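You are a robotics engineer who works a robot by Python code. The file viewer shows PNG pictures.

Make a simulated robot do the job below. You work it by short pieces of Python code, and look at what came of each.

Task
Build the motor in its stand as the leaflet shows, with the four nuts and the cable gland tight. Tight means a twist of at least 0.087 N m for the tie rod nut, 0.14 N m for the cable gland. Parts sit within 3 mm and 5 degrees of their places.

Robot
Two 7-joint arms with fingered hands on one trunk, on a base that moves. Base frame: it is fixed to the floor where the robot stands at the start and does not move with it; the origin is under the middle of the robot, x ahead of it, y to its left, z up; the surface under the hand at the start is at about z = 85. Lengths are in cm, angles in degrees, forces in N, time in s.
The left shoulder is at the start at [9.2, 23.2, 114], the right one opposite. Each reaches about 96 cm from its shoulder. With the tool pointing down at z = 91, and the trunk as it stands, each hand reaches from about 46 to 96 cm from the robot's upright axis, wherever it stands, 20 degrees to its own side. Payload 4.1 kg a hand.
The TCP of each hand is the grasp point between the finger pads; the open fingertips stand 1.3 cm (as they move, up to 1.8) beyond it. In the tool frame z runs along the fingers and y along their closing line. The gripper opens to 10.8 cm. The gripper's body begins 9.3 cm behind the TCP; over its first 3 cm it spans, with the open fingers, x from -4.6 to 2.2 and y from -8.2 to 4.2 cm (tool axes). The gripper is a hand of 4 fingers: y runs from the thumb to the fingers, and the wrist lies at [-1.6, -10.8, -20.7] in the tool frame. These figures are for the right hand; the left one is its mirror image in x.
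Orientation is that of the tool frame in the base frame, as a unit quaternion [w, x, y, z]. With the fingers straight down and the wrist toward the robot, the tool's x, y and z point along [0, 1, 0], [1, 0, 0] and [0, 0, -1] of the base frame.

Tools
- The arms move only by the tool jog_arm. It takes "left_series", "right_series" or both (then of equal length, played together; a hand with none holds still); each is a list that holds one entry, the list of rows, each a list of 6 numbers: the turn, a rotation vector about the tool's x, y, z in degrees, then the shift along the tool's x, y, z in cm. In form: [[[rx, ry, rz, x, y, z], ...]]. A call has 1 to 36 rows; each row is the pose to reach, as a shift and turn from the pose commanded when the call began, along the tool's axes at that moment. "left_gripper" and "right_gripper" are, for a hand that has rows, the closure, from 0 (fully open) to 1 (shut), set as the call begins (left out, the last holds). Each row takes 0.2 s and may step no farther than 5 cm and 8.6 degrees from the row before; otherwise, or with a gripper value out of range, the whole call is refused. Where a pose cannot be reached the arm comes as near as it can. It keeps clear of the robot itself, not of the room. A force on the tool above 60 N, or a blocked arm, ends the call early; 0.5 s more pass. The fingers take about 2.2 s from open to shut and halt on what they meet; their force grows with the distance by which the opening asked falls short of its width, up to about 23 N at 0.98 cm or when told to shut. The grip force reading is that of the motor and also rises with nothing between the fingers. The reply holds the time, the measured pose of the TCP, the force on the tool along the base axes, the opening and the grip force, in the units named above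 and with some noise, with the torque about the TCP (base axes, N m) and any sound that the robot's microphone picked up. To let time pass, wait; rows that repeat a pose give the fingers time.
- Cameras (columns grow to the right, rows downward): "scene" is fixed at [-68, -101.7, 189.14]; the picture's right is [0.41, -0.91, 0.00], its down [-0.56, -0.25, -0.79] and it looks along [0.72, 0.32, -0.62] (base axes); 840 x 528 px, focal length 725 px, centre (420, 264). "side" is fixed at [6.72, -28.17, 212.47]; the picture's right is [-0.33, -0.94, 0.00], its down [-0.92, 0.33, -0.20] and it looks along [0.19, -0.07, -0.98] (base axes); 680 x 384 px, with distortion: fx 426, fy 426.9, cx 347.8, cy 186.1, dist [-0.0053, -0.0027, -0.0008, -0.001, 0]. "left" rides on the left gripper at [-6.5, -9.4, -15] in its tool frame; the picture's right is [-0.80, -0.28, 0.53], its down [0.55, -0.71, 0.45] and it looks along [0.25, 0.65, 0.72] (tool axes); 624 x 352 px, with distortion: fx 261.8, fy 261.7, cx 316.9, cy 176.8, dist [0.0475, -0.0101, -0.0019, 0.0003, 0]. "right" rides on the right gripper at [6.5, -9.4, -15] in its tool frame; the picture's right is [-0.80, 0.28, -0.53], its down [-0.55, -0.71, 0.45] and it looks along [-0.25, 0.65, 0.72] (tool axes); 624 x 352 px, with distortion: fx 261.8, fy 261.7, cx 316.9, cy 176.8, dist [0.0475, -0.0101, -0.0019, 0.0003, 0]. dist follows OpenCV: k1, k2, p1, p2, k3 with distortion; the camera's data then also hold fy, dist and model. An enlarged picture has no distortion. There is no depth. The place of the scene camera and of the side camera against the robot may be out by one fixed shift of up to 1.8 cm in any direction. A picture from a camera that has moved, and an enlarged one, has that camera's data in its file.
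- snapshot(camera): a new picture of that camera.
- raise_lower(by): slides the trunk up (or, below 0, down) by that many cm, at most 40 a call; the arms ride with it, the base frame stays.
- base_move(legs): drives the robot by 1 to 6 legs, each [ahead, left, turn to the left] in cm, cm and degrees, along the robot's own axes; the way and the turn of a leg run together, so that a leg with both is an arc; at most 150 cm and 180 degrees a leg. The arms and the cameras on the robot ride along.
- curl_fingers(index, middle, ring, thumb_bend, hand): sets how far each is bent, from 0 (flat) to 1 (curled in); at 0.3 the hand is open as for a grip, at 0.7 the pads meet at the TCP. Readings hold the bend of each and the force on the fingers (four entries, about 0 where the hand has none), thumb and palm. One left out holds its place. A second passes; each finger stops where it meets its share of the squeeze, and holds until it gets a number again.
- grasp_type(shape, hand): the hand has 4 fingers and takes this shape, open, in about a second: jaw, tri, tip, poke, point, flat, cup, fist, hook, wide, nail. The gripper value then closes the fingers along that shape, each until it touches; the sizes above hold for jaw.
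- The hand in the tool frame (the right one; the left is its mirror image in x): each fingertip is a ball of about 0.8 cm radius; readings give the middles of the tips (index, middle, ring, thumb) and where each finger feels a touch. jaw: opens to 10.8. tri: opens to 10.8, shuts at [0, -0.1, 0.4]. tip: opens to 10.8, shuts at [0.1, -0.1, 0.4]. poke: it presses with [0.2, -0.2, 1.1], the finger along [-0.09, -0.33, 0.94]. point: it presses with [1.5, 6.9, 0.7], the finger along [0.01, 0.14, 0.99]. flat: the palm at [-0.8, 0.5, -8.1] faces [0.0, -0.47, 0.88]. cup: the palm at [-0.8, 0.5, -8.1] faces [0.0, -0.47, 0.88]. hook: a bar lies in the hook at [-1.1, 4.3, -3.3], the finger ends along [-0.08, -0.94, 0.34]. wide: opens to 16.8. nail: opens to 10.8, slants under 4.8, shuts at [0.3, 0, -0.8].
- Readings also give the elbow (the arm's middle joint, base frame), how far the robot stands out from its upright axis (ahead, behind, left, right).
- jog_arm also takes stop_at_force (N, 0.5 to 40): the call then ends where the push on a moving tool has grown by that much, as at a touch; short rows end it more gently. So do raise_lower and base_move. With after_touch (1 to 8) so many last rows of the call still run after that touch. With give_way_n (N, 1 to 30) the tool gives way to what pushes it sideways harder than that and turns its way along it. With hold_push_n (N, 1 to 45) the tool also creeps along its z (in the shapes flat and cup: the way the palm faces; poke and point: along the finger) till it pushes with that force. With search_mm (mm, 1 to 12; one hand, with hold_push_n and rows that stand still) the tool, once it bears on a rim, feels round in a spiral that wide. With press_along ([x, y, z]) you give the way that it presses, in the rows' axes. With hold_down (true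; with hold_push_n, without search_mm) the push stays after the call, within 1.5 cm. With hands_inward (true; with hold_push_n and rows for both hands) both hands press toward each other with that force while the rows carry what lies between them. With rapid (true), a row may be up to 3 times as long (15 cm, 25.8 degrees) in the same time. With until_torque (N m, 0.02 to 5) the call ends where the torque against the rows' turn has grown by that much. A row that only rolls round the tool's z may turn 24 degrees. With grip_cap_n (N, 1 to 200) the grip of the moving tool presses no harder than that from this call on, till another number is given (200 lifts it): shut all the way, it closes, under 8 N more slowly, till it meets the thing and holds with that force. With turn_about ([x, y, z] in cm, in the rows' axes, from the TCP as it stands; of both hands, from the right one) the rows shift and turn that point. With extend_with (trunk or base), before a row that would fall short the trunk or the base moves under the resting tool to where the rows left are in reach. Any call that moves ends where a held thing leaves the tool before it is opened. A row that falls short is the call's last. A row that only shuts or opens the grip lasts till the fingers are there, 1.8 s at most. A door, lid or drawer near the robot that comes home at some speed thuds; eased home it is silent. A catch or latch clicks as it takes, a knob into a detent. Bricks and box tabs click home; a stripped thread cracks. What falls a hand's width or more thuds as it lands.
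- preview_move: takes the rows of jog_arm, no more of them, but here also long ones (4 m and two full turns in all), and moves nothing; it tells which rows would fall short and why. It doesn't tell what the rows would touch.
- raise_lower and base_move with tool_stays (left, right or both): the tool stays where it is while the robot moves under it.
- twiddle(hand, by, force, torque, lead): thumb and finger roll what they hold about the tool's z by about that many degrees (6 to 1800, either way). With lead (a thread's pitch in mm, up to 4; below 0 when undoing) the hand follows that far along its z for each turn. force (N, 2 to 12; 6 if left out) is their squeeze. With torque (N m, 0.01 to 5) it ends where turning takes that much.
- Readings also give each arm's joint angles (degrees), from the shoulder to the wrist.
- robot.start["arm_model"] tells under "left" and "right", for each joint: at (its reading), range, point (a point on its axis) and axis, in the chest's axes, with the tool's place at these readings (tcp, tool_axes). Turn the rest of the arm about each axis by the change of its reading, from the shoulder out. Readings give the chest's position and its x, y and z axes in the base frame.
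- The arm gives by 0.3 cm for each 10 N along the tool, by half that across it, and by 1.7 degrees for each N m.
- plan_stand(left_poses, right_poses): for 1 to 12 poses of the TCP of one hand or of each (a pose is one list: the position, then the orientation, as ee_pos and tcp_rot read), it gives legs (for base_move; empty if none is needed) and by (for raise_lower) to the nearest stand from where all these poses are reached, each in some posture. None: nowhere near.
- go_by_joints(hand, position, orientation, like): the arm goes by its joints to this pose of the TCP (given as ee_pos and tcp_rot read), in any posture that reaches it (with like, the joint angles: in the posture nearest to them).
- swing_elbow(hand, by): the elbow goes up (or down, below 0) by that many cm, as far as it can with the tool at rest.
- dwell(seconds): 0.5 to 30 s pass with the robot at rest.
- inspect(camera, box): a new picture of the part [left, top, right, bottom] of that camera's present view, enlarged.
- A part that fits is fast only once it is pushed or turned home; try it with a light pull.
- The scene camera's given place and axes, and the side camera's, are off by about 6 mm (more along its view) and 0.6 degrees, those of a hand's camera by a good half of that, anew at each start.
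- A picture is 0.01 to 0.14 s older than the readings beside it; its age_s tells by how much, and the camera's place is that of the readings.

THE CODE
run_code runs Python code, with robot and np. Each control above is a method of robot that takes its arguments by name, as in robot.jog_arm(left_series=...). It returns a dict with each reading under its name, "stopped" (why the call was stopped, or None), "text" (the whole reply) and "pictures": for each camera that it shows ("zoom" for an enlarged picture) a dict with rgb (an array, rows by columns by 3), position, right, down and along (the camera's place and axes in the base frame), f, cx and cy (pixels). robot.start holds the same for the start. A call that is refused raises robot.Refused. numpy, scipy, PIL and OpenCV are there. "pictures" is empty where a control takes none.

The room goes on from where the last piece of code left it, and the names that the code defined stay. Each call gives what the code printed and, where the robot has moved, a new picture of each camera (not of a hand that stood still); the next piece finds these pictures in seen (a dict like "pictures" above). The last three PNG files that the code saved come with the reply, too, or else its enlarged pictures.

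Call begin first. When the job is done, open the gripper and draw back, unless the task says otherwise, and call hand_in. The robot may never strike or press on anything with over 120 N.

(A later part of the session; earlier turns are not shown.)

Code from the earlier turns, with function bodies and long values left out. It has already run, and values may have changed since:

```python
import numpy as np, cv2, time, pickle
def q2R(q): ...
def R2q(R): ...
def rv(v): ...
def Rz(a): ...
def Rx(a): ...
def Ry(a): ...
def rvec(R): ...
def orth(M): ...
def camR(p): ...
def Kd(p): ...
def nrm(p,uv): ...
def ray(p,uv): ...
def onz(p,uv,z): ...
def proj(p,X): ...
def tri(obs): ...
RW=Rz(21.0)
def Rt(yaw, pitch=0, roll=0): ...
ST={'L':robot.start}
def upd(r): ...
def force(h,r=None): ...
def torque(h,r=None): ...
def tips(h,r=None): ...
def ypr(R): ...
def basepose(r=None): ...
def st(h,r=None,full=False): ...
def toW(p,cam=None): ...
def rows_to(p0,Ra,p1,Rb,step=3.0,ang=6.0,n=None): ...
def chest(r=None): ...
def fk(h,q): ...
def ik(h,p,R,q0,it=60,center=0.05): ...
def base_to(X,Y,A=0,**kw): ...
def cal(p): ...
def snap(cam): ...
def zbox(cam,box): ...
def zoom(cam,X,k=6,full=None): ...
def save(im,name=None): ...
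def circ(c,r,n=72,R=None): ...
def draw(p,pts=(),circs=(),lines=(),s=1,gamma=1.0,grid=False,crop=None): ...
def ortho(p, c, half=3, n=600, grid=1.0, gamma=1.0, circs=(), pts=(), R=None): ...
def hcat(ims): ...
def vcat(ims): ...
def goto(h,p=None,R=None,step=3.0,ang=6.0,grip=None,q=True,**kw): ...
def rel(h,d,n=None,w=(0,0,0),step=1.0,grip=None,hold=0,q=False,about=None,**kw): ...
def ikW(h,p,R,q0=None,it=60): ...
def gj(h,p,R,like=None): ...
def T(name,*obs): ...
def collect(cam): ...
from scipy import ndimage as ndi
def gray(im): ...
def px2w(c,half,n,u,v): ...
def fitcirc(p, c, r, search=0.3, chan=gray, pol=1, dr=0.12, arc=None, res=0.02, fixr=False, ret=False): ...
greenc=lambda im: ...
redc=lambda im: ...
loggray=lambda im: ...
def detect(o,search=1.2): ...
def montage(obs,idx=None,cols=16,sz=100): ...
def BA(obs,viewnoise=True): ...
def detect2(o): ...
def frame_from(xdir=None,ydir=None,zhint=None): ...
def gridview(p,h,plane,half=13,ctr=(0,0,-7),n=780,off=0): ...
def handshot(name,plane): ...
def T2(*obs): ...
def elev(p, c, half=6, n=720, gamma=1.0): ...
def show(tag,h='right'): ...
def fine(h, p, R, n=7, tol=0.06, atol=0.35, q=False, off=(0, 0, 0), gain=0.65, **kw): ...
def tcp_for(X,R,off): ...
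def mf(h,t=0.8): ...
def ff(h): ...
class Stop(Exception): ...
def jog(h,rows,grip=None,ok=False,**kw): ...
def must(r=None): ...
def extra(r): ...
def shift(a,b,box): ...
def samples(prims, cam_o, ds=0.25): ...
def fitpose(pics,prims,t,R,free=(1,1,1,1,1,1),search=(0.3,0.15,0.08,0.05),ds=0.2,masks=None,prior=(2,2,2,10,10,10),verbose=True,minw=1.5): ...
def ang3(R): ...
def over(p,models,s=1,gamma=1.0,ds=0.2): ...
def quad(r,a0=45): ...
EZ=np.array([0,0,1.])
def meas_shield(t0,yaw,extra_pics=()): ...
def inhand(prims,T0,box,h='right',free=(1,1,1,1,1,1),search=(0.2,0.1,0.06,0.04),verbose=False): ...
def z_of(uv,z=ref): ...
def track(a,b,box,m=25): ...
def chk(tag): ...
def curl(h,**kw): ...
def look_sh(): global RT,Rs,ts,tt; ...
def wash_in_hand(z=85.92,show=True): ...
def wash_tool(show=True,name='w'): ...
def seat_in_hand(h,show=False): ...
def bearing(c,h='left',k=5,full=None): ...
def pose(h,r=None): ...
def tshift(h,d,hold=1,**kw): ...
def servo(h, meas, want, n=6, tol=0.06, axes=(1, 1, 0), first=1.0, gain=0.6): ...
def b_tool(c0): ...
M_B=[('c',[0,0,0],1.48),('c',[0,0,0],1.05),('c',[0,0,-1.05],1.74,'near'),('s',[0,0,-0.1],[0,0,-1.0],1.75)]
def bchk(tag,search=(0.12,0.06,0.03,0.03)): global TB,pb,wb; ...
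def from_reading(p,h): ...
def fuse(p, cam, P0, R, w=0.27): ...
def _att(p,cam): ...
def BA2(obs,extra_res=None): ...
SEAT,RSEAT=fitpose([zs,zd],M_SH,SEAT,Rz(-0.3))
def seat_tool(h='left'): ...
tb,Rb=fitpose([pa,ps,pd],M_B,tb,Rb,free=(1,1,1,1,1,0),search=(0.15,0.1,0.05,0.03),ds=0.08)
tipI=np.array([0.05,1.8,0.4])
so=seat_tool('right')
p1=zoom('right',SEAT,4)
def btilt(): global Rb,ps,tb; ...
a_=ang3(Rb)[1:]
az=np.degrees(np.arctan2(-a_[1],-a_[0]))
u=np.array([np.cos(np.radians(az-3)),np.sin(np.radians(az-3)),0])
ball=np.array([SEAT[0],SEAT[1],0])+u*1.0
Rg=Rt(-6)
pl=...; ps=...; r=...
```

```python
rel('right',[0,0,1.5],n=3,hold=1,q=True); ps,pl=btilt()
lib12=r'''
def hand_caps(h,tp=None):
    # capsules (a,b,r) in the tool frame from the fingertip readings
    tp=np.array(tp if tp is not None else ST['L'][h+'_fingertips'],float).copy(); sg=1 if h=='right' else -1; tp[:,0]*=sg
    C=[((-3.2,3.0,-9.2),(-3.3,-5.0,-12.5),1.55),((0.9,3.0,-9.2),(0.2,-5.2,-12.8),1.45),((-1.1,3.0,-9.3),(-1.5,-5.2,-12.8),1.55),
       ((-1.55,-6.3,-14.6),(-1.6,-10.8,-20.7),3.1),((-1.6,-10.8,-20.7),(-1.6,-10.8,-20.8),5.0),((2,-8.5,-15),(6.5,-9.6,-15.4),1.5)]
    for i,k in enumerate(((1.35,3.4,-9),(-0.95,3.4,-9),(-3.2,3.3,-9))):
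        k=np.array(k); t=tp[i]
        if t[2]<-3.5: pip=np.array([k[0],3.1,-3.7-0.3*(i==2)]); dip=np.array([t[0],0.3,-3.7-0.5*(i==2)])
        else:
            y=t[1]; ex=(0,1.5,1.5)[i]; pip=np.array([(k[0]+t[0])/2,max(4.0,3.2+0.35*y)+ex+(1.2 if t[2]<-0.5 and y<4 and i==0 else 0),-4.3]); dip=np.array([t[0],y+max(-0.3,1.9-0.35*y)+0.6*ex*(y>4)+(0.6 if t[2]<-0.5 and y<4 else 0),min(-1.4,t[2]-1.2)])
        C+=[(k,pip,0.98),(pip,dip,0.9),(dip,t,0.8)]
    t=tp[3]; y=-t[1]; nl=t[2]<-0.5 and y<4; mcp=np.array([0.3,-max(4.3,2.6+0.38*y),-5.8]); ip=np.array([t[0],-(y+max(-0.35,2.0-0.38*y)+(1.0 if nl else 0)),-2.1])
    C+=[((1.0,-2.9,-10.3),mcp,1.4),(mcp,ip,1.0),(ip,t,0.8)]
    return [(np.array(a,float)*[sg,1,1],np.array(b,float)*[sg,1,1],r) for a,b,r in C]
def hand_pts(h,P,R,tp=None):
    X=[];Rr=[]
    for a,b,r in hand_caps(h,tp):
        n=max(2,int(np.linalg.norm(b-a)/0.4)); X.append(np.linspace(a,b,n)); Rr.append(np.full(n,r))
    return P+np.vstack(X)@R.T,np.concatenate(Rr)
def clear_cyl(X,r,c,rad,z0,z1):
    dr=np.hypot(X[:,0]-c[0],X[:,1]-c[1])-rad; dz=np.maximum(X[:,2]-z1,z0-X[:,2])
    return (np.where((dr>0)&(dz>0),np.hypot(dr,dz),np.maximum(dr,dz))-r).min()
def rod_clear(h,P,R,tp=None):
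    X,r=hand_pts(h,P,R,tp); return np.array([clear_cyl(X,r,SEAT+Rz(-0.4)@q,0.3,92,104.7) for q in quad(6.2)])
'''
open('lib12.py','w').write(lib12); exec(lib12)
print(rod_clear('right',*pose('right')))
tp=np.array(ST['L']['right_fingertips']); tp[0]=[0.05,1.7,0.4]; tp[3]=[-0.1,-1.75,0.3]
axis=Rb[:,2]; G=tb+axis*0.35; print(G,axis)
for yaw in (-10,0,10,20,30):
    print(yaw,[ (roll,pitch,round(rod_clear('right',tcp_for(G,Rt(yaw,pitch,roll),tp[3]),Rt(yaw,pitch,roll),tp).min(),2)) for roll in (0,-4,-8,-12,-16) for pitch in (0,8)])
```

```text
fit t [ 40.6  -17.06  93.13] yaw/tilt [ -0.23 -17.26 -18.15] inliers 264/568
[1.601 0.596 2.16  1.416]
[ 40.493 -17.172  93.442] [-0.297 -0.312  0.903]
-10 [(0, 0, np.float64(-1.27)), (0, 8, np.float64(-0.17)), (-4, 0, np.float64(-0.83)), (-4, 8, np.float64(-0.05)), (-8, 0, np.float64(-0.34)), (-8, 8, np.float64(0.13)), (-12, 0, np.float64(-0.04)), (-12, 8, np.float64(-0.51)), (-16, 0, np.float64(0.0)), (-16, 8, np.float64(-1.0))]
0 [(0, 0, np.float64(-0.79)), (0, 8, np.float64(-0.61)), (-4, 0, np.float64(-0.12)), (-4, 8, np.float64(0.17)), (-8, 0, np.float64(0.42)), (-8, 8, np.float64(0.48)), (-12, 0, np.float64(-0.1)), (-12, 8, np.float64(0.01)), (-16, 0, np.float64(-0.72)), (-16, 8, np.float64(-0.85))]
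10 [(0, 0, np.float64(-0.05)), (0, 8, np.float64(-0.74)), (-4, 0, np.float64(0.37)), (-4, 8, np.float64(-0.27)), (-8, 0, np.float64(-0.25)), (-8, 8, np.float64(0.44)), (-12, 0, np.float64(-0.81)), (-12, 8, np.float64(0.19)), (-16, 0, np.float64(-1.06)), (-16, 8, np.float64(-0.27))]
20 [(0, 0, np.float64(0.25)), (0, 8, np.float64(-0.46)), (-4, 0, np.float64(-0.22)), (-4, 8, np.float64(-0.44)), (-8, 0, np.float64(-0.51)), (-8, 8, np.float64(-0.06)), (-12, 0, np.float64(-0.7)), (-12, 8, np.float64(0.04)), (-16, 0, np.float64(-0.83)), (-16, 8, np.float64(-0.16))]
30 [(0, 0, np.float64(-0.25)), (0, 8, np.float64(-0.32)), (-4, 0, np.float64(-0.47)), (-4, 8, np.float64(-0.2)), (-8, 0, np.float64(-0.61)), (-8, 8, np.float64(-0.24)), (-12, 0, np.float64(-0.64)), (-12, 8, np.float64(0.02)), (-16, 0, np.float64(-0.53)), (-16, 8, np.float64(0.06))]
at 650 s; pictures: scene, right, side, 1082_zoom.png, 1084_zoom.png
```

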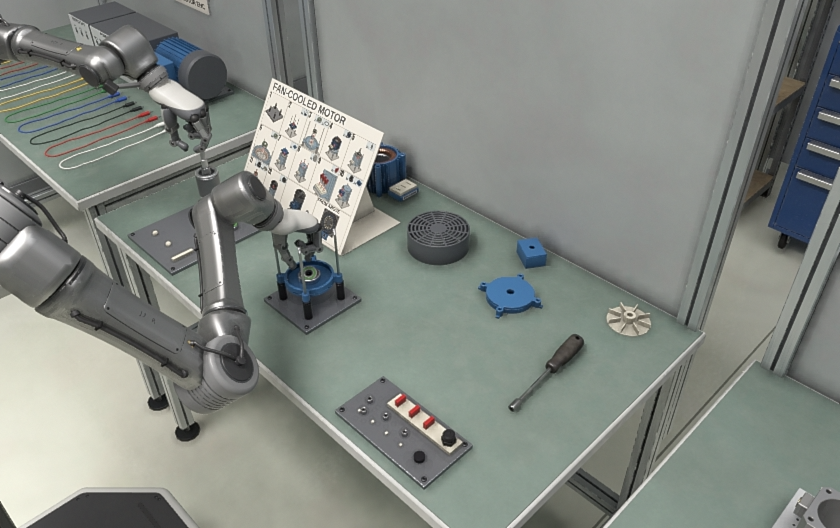

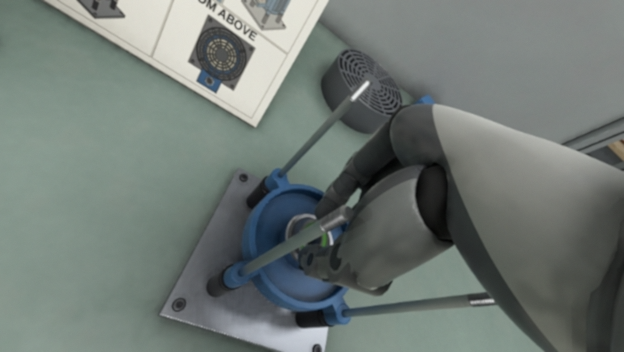

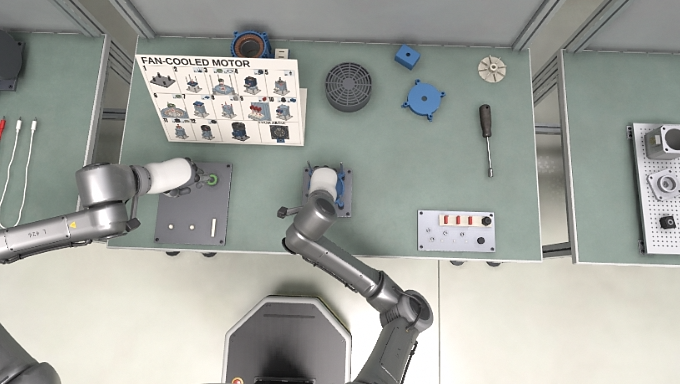

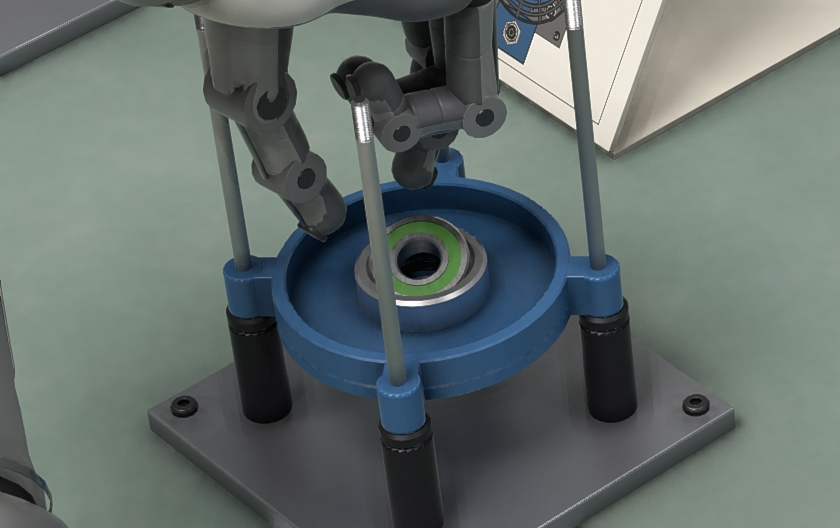

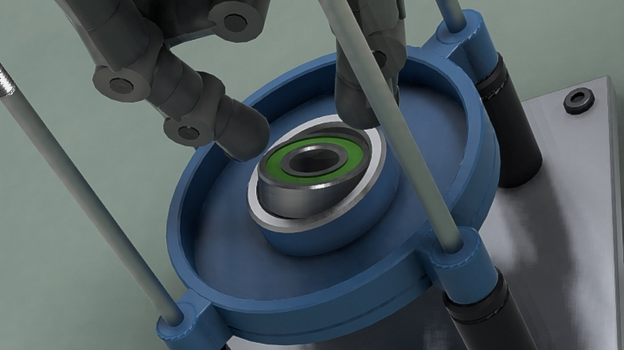

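```python
Rg=Rt(8,0,-4.5); tipT=np.array([-0.1,-1.78,0.3])
r=jog('right',[[0]*6]*3,0.83); ff('right'); tipT=(tipT+np.array(ST['L']['right_fingertips'][3]))/2
G0=G+axis*0.9+np.array([0.05,0.05,0])
# path check
Pa,Ra=pose('right'); Gup=np.array([G0[0],G0[1],96.5]); Pb=tcp_for(Gup,Rg,tipT)
print([rod_clear('right',Pa+(Pb-Pa)*s,Ra@rv(rvec(Ra.T@Rg)*s)).min().round(2) for s in (0,.25,.5,.75,1)], rod_clear('right',tcp_for(G0,Rg,tipT),Rg))
must(goto('right',Pb,Rg,step=0.4,ang=2,stop_at_force=3))
must(goto('right',tcp_for(G0,Rg,tipT),Rg,step=0.4,stop_at_force=3)); fine('right',G0,Rg,off=tipT,tol=0.1,n=3)
for i in range(9):
    r=rel('right',list(-axis*0.13),n=1,hold=2,q=True); Fm=RW@np.array(r['right_mean force']); print(np.round(tips('right')[3]-G,2),Fm,extra(r))
    if np.linalg.norm(Fm)>2: break
ps,pl=btilt(); save(hcat([draw(ps),draw(pl,s=1.4)]))
```

```text
tips [[0.17, 1.71, 0.55], [-0.98, -0.33, -5.07], [-2.74, -0.78, -6.03], [-0.13, -1.74, 0.31]] ff [0.0, 0.0, 0.0, 0.0, 0.0, 0.1] w 1.69 g 0.1
[np.float64(0.6), np.float64(1.0), np.float64(0.83), np.float64(0.64), np.float64(0.64)] [0.675 2.271 1.335 0.399]
fine 0 err [-0.03  0.05  0.07] R p [ 41.97 -16.97  94.62] ypr [ 8.1 -0.  -4.7] F [-0.5  0.4 -0.4] T [-0.03  0.01 -0.01] w 1.66 g 0.2 stop: None
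[-0.14  0.    0.72] [ 0.755 -0.321  0.34 ] 
[-0.19 -0.06  0.56] [0.068 0.24  0.1  ] 
[-0.05 -0.05  0.48] [-0.025 -0.159 -0.16 ] 
[-0.03  0.05  0.33] [-0.219 -0.491 -0.37 ] 
[0.05 0.06 0.21] [ 0.052 -0.023 -0.45 ] 
[0.09 0.19 0.12] [ 0.572 -0.905  0.74 ] right_touch: [-, -, -, [0.27, -2.1, 0.92]]
[0.03 0.1  0.21] [-0.539 -0.271  3.45 ] right_touch: [-, -, -, [-0.24, -1.86, 1.19]]
fit t [ 40.59 -17.06  93.11] yaw/tilt [  1.01 -21.53 -15.14] inliers 227/568
at 660 s; pictures: scene, right, side, v0068_x.png
```

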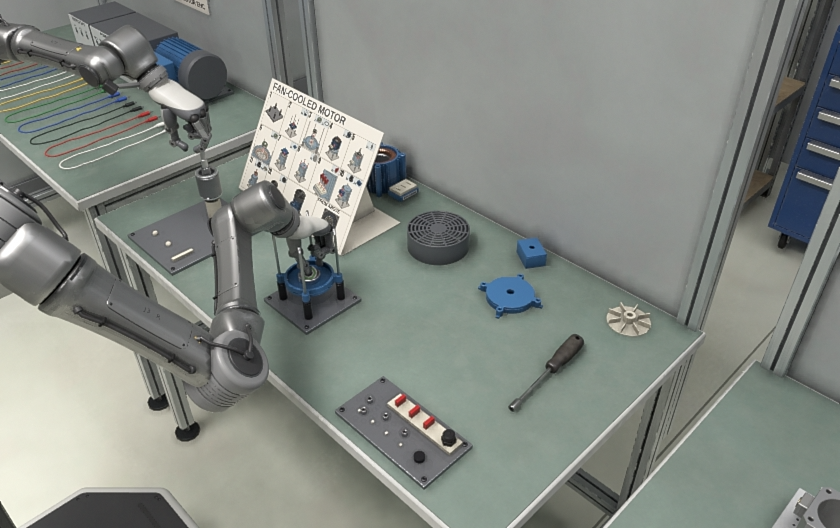

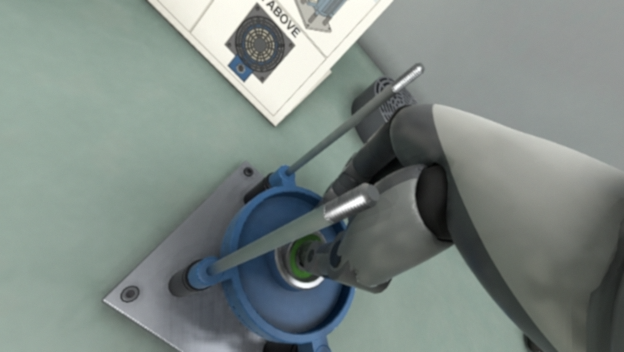

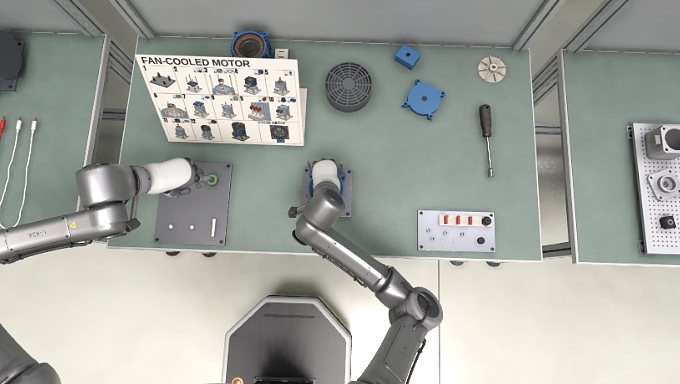

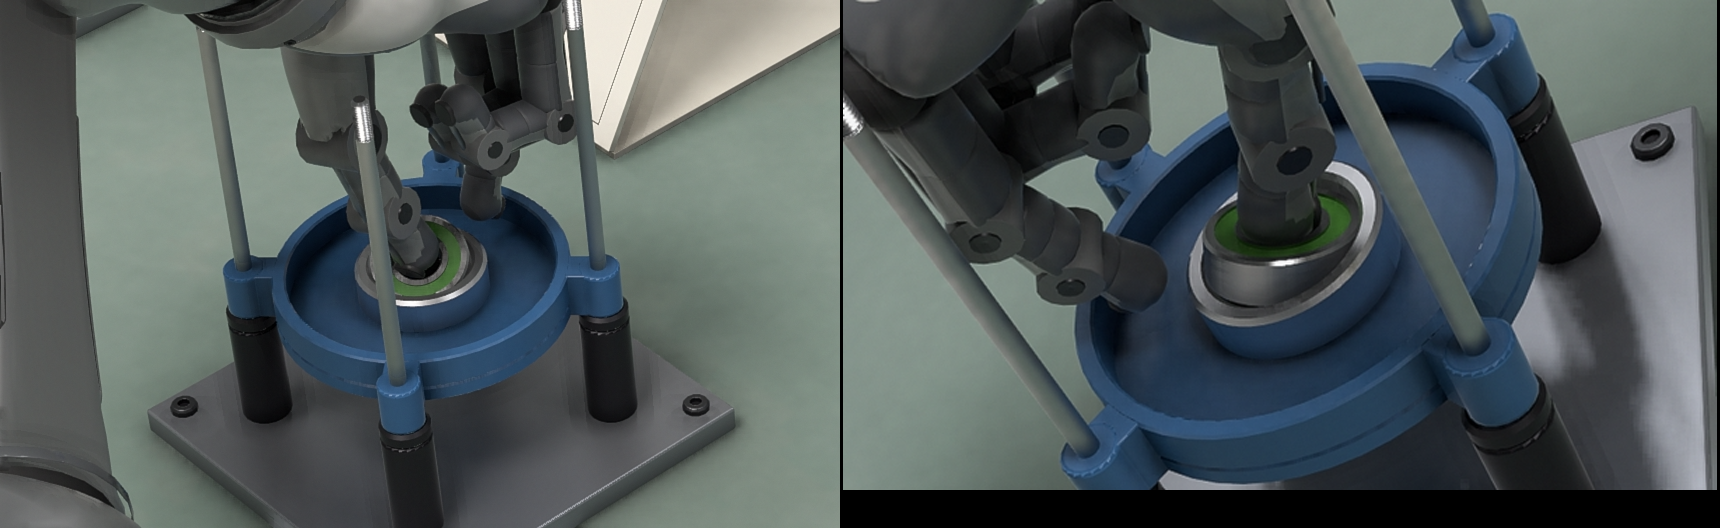

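```python
ps,pl=btilt(); pr=zoom('right',SEAT,4)
st('right',full=True); print(tips('right'))
save(vcat([hcat([draw(ps),over(pl,[(M_B,tb,Rb)])]),hcat([draw(pr),draw(snap('left'))])]))
print(M_B)
```

```text
fit t [ 40.59 -17.06  93.11] yaw/tilt [  1.03 -21.34 -15.08] inliers 224/568
R p [ 42.33 -16.68  93.89] ypr [ 8.2 -0.  -4.8] F [-0.3 -0.2  4. ] T [-0.05  0.08  0.03] w 1.65 g 0.1 stop: None
   tips [[0.17, 1.71, 0.55], [-0.98, -0.33, -5.07], [-2.74, -0.78, -6.03], [-0.11, -1.84, 0.25]] ff [0.1, 0.1, 0.0, 0.0, 4.6, 0.0] bend [0.62, 0.93, 0.95, 0.64] q [28.1, 31.6, -42.8, 110.3, 13.5, -82.1, 45.4] elb [  7.3 -40.6 105.6]
[[ 44.003 -16.314  93.327]
 [ 42.083 -17.27   99.025]
 [ 41.875 -18.99  100.129]
 [ 40.526 -17.069  93.651]]
[('c', [0, 0, 0], 1.48), ('c', [0, 0, 0], 1.05), ('c', [0, 0, -1.05], 1.74, 'near'), ('s', [0, 0, -0.1], [0, 0, -1.0], 1.75)]
at 660 s; pictures: v0069_x.png
```

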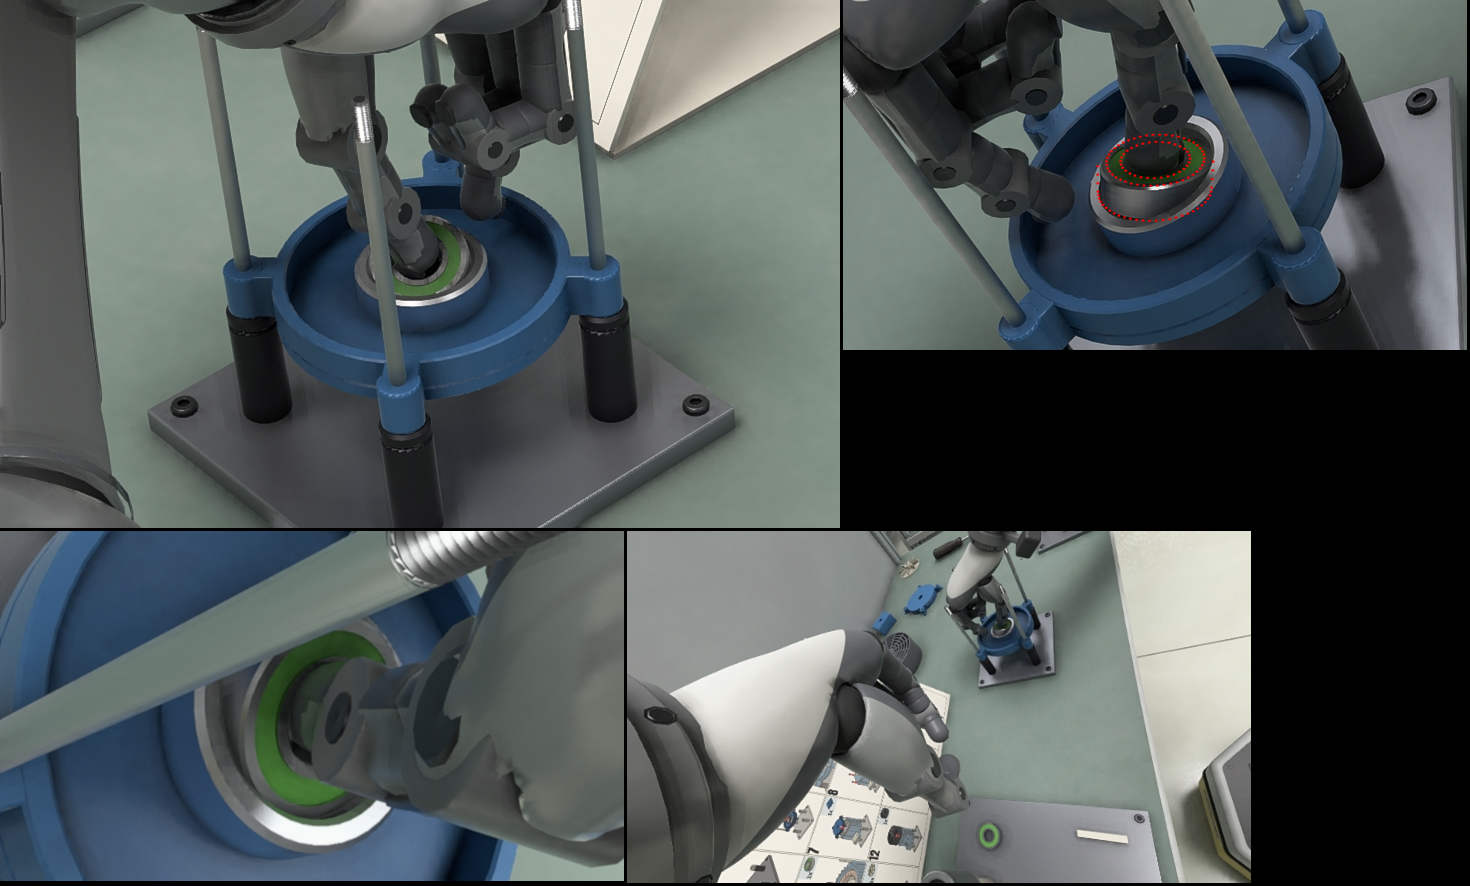

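```python
P,R=pose('right')
u=np.array([np.cos(np.radians(35)),np.sin(np.radians(35)),0])
for s in (0,0.5,1.0,1.3): print(s,rod_clear('right',P+u*s+EZ*0.4*s,R))
r=rel('right',[0,0,0.08],hold=2,q=True); print(mf('right')); ff('right')
for i in range(3):
    r=rel('right',u*0.1+EZ*0.02,hold=1,q=True); f=mf('right',0.5); print(i,np.round(f,1),np.round(tips('right')[3],2),ST['L']['right_finger forces']); ps,pl=btilt()
    if np.linalg.norm(f)>7: break
save(hcat([draw(ps),over(pl,[(M_B,tb,Rb)])]))
```

```text
0 [0.284 2.193 1.107 0.759]
0.5 [0.019 2.285 1.593 0.995]
1.0 [-0.186  2.378  2.092  1.232]
1.3 [-0.304  2.433  2.397  1.372]
[-0.079  0.066  1.21 ]
  tips [[0.17, 1.71, 0.55], [-0.98, -0.33, -5.07], [-2.74, -0.78, -6.03], [-0.05, -1.83, 0.34]] ff [0.0, 0.0, 0.1, 0.1, 2.9, 0.0] w 1.72 g 0.0
0 [-0.6 -0.6  0.8] [ 40.72 -17.13  93.51] [0.0, 0.0, 0.0, 0.0, 1.8, 0.0]
fit t [ 40.62 -17.05  93.09] yaw/tilt [  1.37 -19.38 -14.24] inliers 222/567
1 [-0.9 -1.7  0.7] [ 40.61 -16.9   93.73] [0.1, 0.0, 0.1, 0.0, 2.1, 0.1]
fit t [ 40.66 -17.02  93.1 ] yaw/tilt [  1.32 -18.6  -14.34] inliers 225/567
2 [-0.7 -0.6  0.5] [ 40.85 -16.78  93.64] [0.0, 0.0, 0.1, 0.1, 1.2, 0.0]
fit t [ 40.69 -17.03  93.06] yaw/tilt [  1.45 -16.52 -13.91] inliers 214/568
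at 665 s; pictures: scene, right, side, v0070_x.png
```

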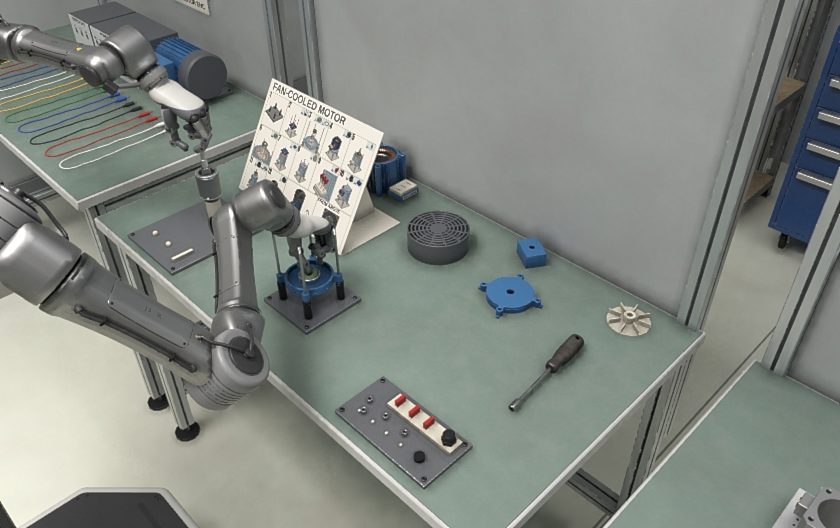

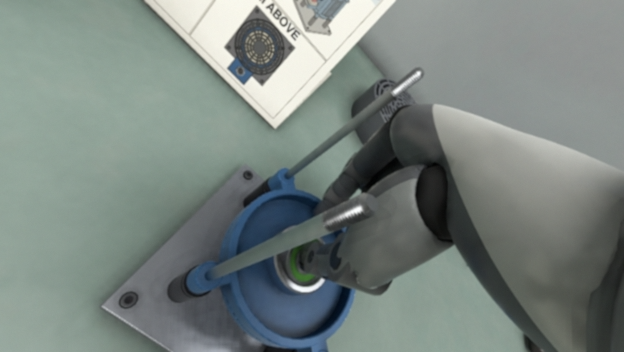

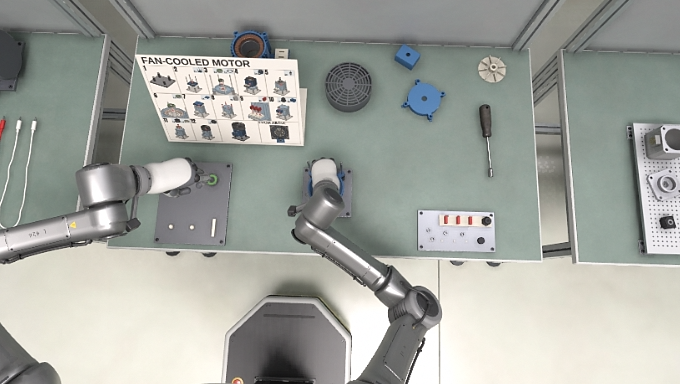

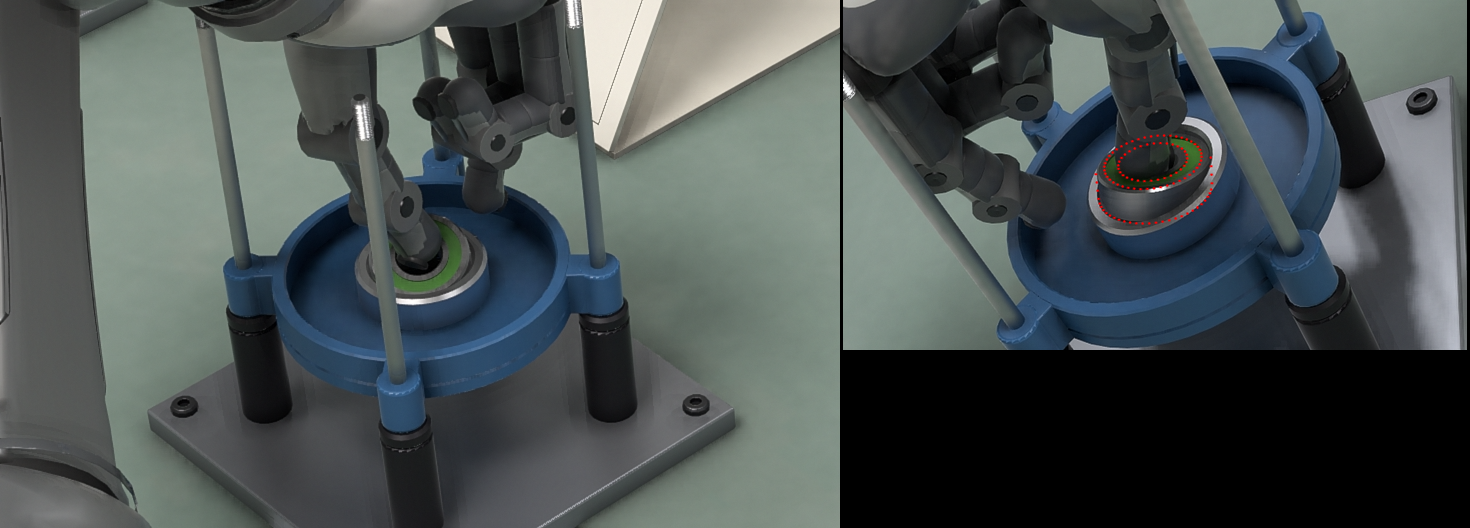

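```python
for i in range(4):
    n=Rb[:,2]; u=-np.r_[n[:2],0]/np.linalg.norm(n[:2])
    r=rel('right',u*0.1,hold=1,q=True); f=mf('right',0.5); print(i,np.round(f,1),np.round(tips('right')[3],2),ST['L']['right_finger forces']); ps,pl=btilt()
    if np.linalg.norm(f)>6 or np.linalg.norm(Rb[:2,2])<0.1: break
P,R=pose('right'); print(rod_clear('right',P,R))
save(hcat([draw(ps),over(pl,[(M_B,tb,Rb)])]))
```

```text
0 [-1.2 -1.6  1.4] [ 40.93 -16.74  93.65] [0.0, 0.0, 0.0, 0.0, 2.8, 0.0]
fit t [ 40.71 -17.05  92.99] yaw/tilt [  1.08 -15.35 -15.03] inliers 207/567
1 [-0.9 -2.7  1.4] [ 40.89 -16.81  93.67] [0.0, 0.1, 0.0, 0.0, 2.8, 0.0]
fit t [ 40.74 -17.09  92.95] yaw/tilt [  1.11 -14.95 -14.95] inliers 219/568
2 [-2.3 -3.   1.8] [ 40.84 -16.58  93.65] [0.0, 0.1, 0.0, 0.1, 4.2, 0.1]
fit t [ 40.77 -17.13  92.91] yaw/tilt [  0.99 -13.61 -15.33] inliers 216/567
3 [-2.4 -3.6  1.9] [ 40.94 -16.62  93.69] [0.0, 0.1, 0.1, 0.0, 6.0, 0.0]
fit t [ 40.81 -17.12  92.98] yaw/tilt [  0.39 -14.88 -17.58] inliers 188/568
[-0.108  2.173  1.554  1.12 ]
at 669 s; pictures: scene, side, v0071_x.png
```

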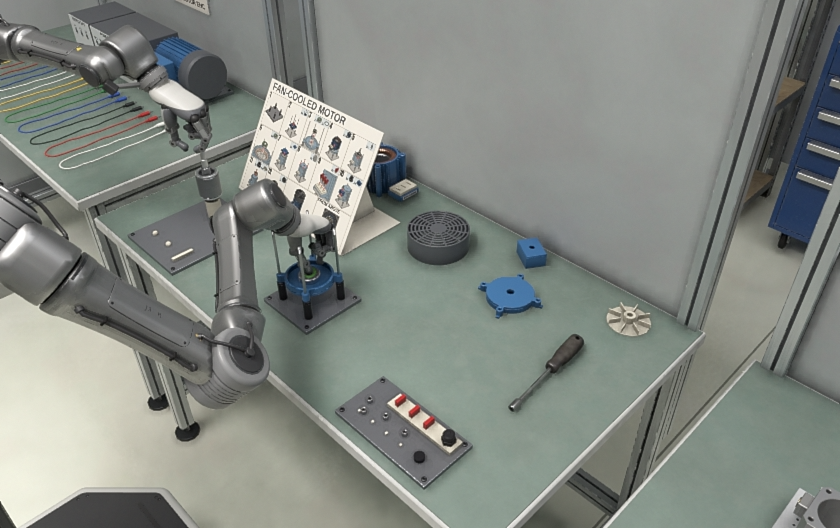

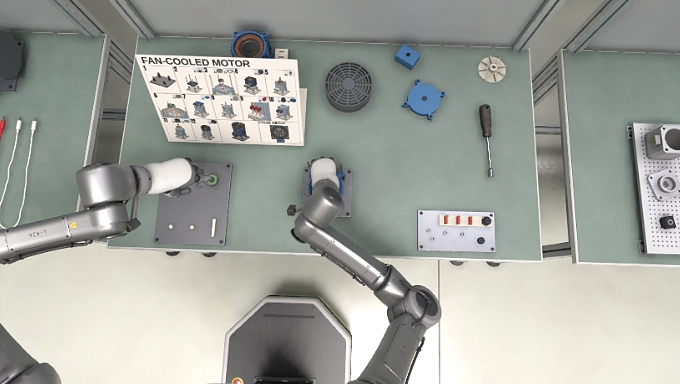

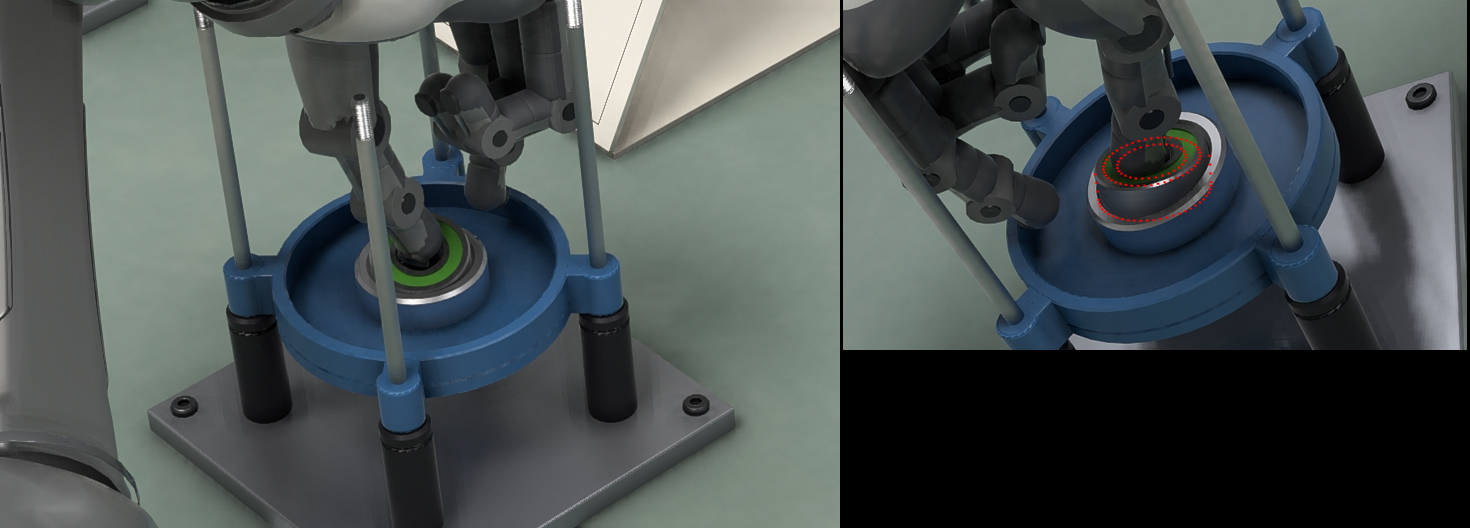

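```python
pr=zoom('right',SEAT,4)
M_B2=[('c',[0,0,0],1.48),('c',[0,0,0],1.05),('c',[0,0,0],1.74)]
def bfit(pics,starts):
    out=[]
    for t0,w in starts:
        t,R=fitpose(pics,M_B,t0,rv(w),free=(1,1,1,1,1,0),search=(0.2,0.1,0.05,0.03),ds=0.08); out.append((t,R))
    return out
o=bfit([ps,pl,pr],[(SEAT+[0,0,0.6],[9,-9,0]),(SEAT+[0,0,0.7],[6,-6,0]),(SEAT+[0,0,0.55],[12,-12,0])])
save(vcat([hcat([over(ps,[(M_B,*o[0])],s=2)[300:760,560:1120],over(pl,[(M_B,*o[0])],s=2,gamma=0.7)[150:610,350:950]]),hcat([draw(pr),draw(pl,s=2,gamma=0.7)[150:610,350:950]])]))
```

```text
fit t [ 40.79 -16.93  93.21] yaw/tilt [ -0.47 -10.5   -7.44] inliers 269/850
fit t [ 40.77 -16.95  93.25] yaw/tilt [ -0.8  -11.24  -8.47] inliers 273/852
fit t [ 40.79 -16.92  93.21] yaw/tilt [-0.63 -9.77 -8.66] inliers 271/850
at 669 s; pictures: v0072_x.png
```

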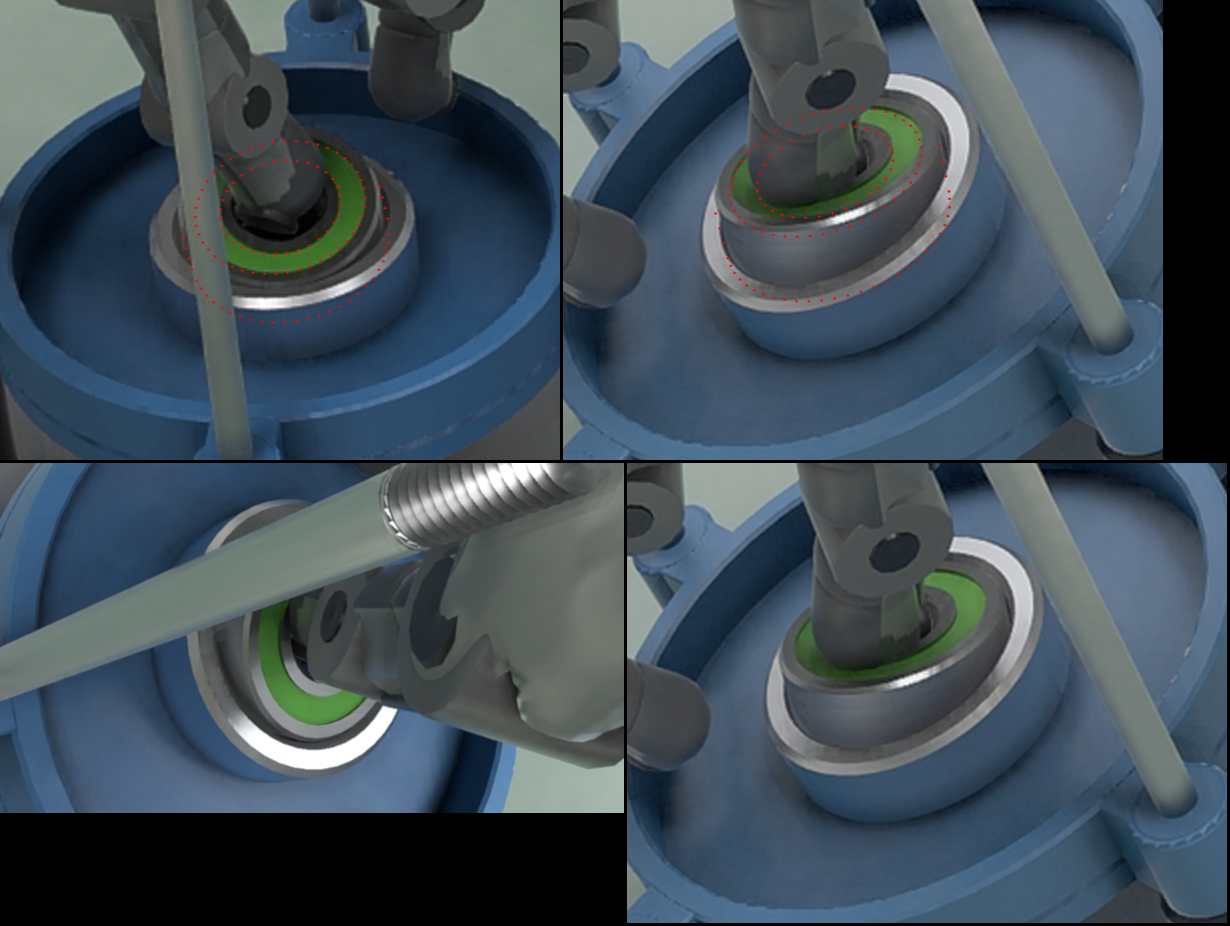

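```python
tb,Rb=o[2]
def btilt():
    global tb,Rb,ps,pl
    ps=zoom('scene',SEAT,6); pl=zoom('left',SEAT,6)
    M=[('c',[0,0,0],1.48),('c',[0,0,0],1.05)]
    def score(t,R):
        s=0
        for p in (ps,pl):
            g=greenc(p['rgb']).astype(np.float32); g=ndi.gaussian_filter(g,0.8)
            for r,w in((1.12,1),(1.27,1),(1.41,1),(0.97,-1.5),(1.56,-1.5)):
                U=proj(p,circ(t,r,90,R)); s+=w*np.clip(ndi.map_coordinates(g,[U[:,1],U[:,0]],order=1,mode='nearest'),0,25).mean()
        return s
    from scipy.optimize import minimize
    best=None
    for w in(1,0.6,0.0):
        for dz in(0,-0.3,-0.55):
            x0=np.r_[tb+[0,0,dz],rvec(Rb)[:2]*w/20]
            m=minimize(lambda x:-score(x[:3],rv([x[3]*20,x[4]*20,0])),x0,method='Nelder-Mead',options=dict(xatol=0.005,fatol=0.01,initial_simplex=np.vstack([x0,x0+np.eye(5)*0.12])))
            if best is None or m.fun<best.fun: best=m
    x=best.x; tb=x[:3]; Rb=rv([x[3]*20,x[4]*20,0]); print('bearing',np.round(tb,2),np.round(ang3(Rb)[1:],1),'score %.1f'%-best.fun); return ps,pl
btilt()
for i in range(3):
    r=rel('right',[0,0,-0.08],hold=1,q=True); f=mf('right',0.5); print(i,np.round(f,1),np.round(tips('right')[3],2),ST['L']['right_finger forces']); ps,pl=btilt()
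    if np.linalg.norm(f)>8 or np.linalg.norm(Rb[:2,2])<0.07: break
save(hcat([over(ps,[(M_B,tb,Rb)],s=2)[300:760,560:1120],over(pl,[(M_B,tb,Rb)],s=2,gamma=0.7)[150:610,350:950]]))
```

```text
bearing [ 40.76 -16.99  93.36] [ -9.3 -13.7] score 71.7
0 [-3.4 -4.5  3.2] [ 40.9  -16.64  93.71] [0.0, 0.1, 0.0, 0.0, 6.0, 0.0]
bearing [ 40.76 -17.    93.36] [ -9.5 -13.7] score 73.9
1 [-3.2 -4.9  4. ] [ 40.91 -16.55  93.67] [0.1, 0.0, 0.1, 0.1, 7.4, 0.0]
bearing [ 40.75 -17.01  93.3 ] [-10.1 -15.2] score 73.8
2 [-3.3 -4.8  4.7] [ 40.92 -16.55  93.7 ] [0.0, 0.0, 0.0, 0.1, 7.8, 0.0]
bearing [ 40.74 -17.01  93.28] [-10.1 -15.4] score 74.0
at 672 s; pictures: scene, side, v0073_x.png
```

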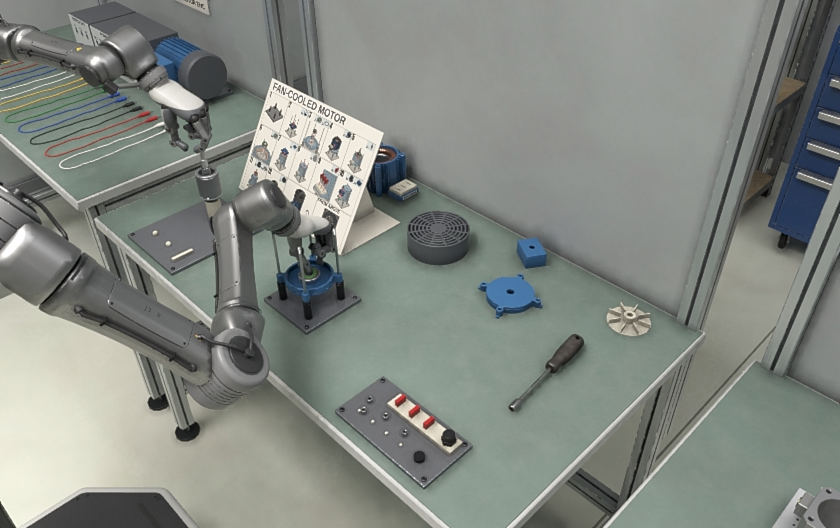

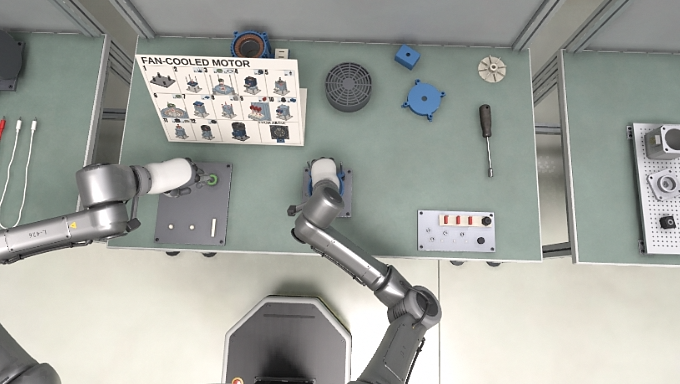

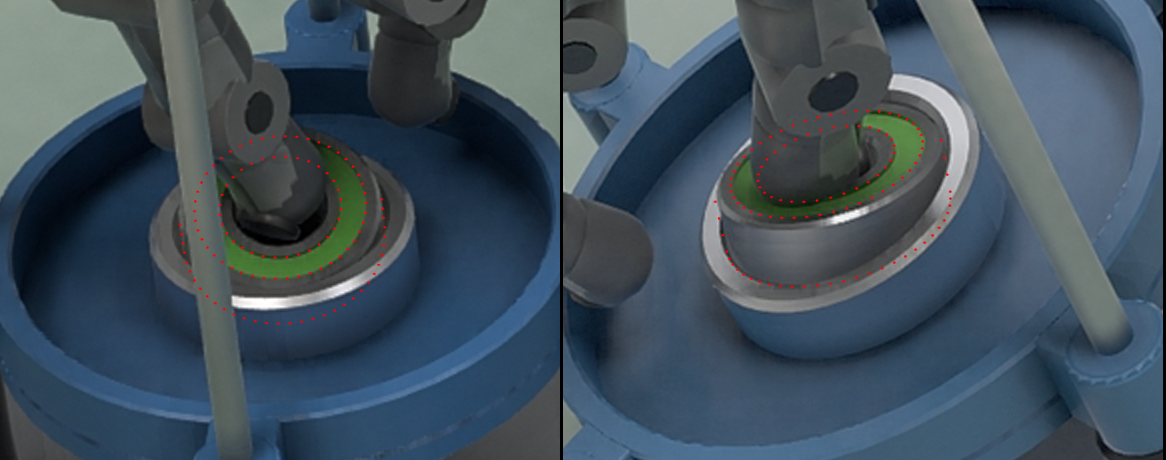

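```python
for i in range(5):
    r=rel('right',[0,0,0.12],hold=1,q=True); f=mf('right',0.5); print(i,np.round(f,1),np.round(tips('right')[3],2),ST['L']['right_finger forces']); ps,pl=btilt()
    if np.linalg.norm(f)>8 or np.linalg.norm(Rb[:2,2])<0.1 or np.linalg.norm(f[:2])<1: break
save(hcat([over(ps,[(M_B,tb,Rb)],s=2)[300:760,560:1120],over(pl,[(M_B,tb,Rb)],s=2,gamma=0.7)[150:610,350:950]]))
```

```text
0 [-3.3 -3.7  3.4] [ 41.07 -16.59  93.57] [0.0, 0.0, 0.1, 0.0, 6.1, 0.0]
bearing [ 40.75 -17.    93.3 ] [-10. -15.] score 74.3
1 [-2.9 -3.8  1.6] [ 40.99 -16.68  93.72] [0.0, 0.0, 0.0, 0.0, 5.2, 0.0]
bearing [ 40.76 -16.99  93.37] [ -9.2 -13.6] score 74.3
2 [-2.1 -2.9  1.7] [ 41.11 -16.58  93.87] [0.0, 0.2, 0.1, 0.1, 4.5, 0.1]
bearing [ 40.77 -16.95  93.45] [ -8.1 -11.5] score 75.7
3 [-2.3 -3.2  1.6] [ 41.15 -16.81  93.77] [0.0, 0.0, 0.0, 0.0, 4.9, 0.0]
bearing [ 40.79 -16.91  93.55] [-6.8 -8.8] score 74.4
4 [-1.8 -2.6  1. ] [ 41.07 -16.6   93.85] [0.0, 0.1, 0.1, 0.1, 3.7, 0.0]
bearing [ 40.8  -16.87  93.64] [-5.5 -6.4] score 74.9
at 677 s; pictures: scene, right, side, v0074_x.png
```

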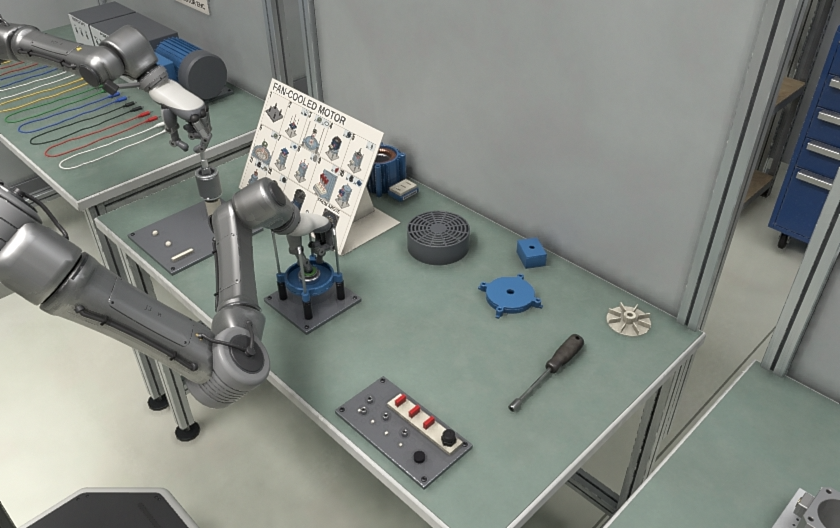

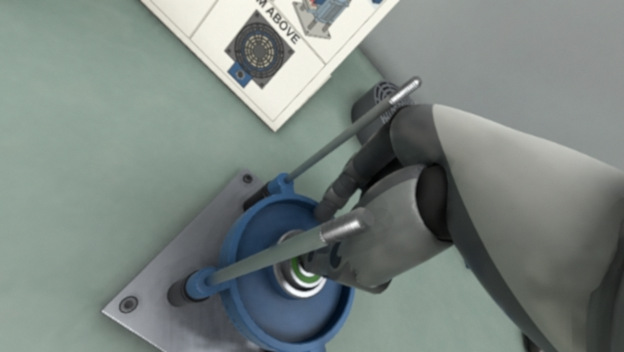

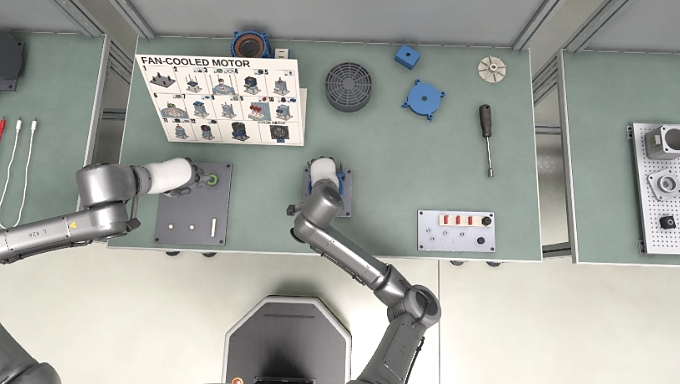

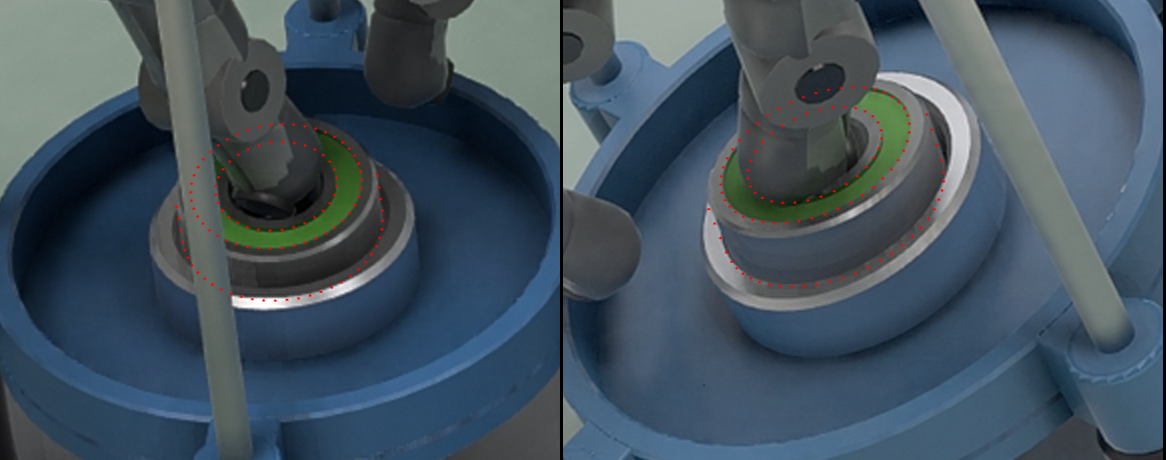

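```python
for i in range(4):
    r=rel('right',[0,0,0.08],hold=1,q=True); f=mf('right',0.5); print(i,np.round(f,1),np.round(tips('right')[3],2),ST['L']['right_finger forces']); ps,pl=btilt()
    if np.linalg.norm(f)>8 or np.linalg.norm(Rb[:2,2])<0.045 or np.linalg.norm(f[:2])<0.8: break
save(hcat([over(ps,[(M_B,tb,Rb)],s=2)[300:760,560:1120],over(pl,[(M_B,tb,Rb)],s=2,gamma=0.7)[150:610,350:950]]))
```

```text
0 [-1.1 -0.9  0.9] [ 40.98 -16.61  94.08] [0.0, 0.1, 0.1, 0.0, 1.4, 0.0]
bearing [ 40.87 -16.74  93.66] [-9.6 -2.4] score 58.6
1 [-0.5  0.   0.3] [ 41.08 -16.74  93.93] [0.0, 0.0, 0.0, 0.1, 0.3, 0.0]
bearing [ 40.85 -16.76  93.63] [-9.9 -3.8] score 61.0
at 680 s; pictures: scene, side, v0075_x.png
```

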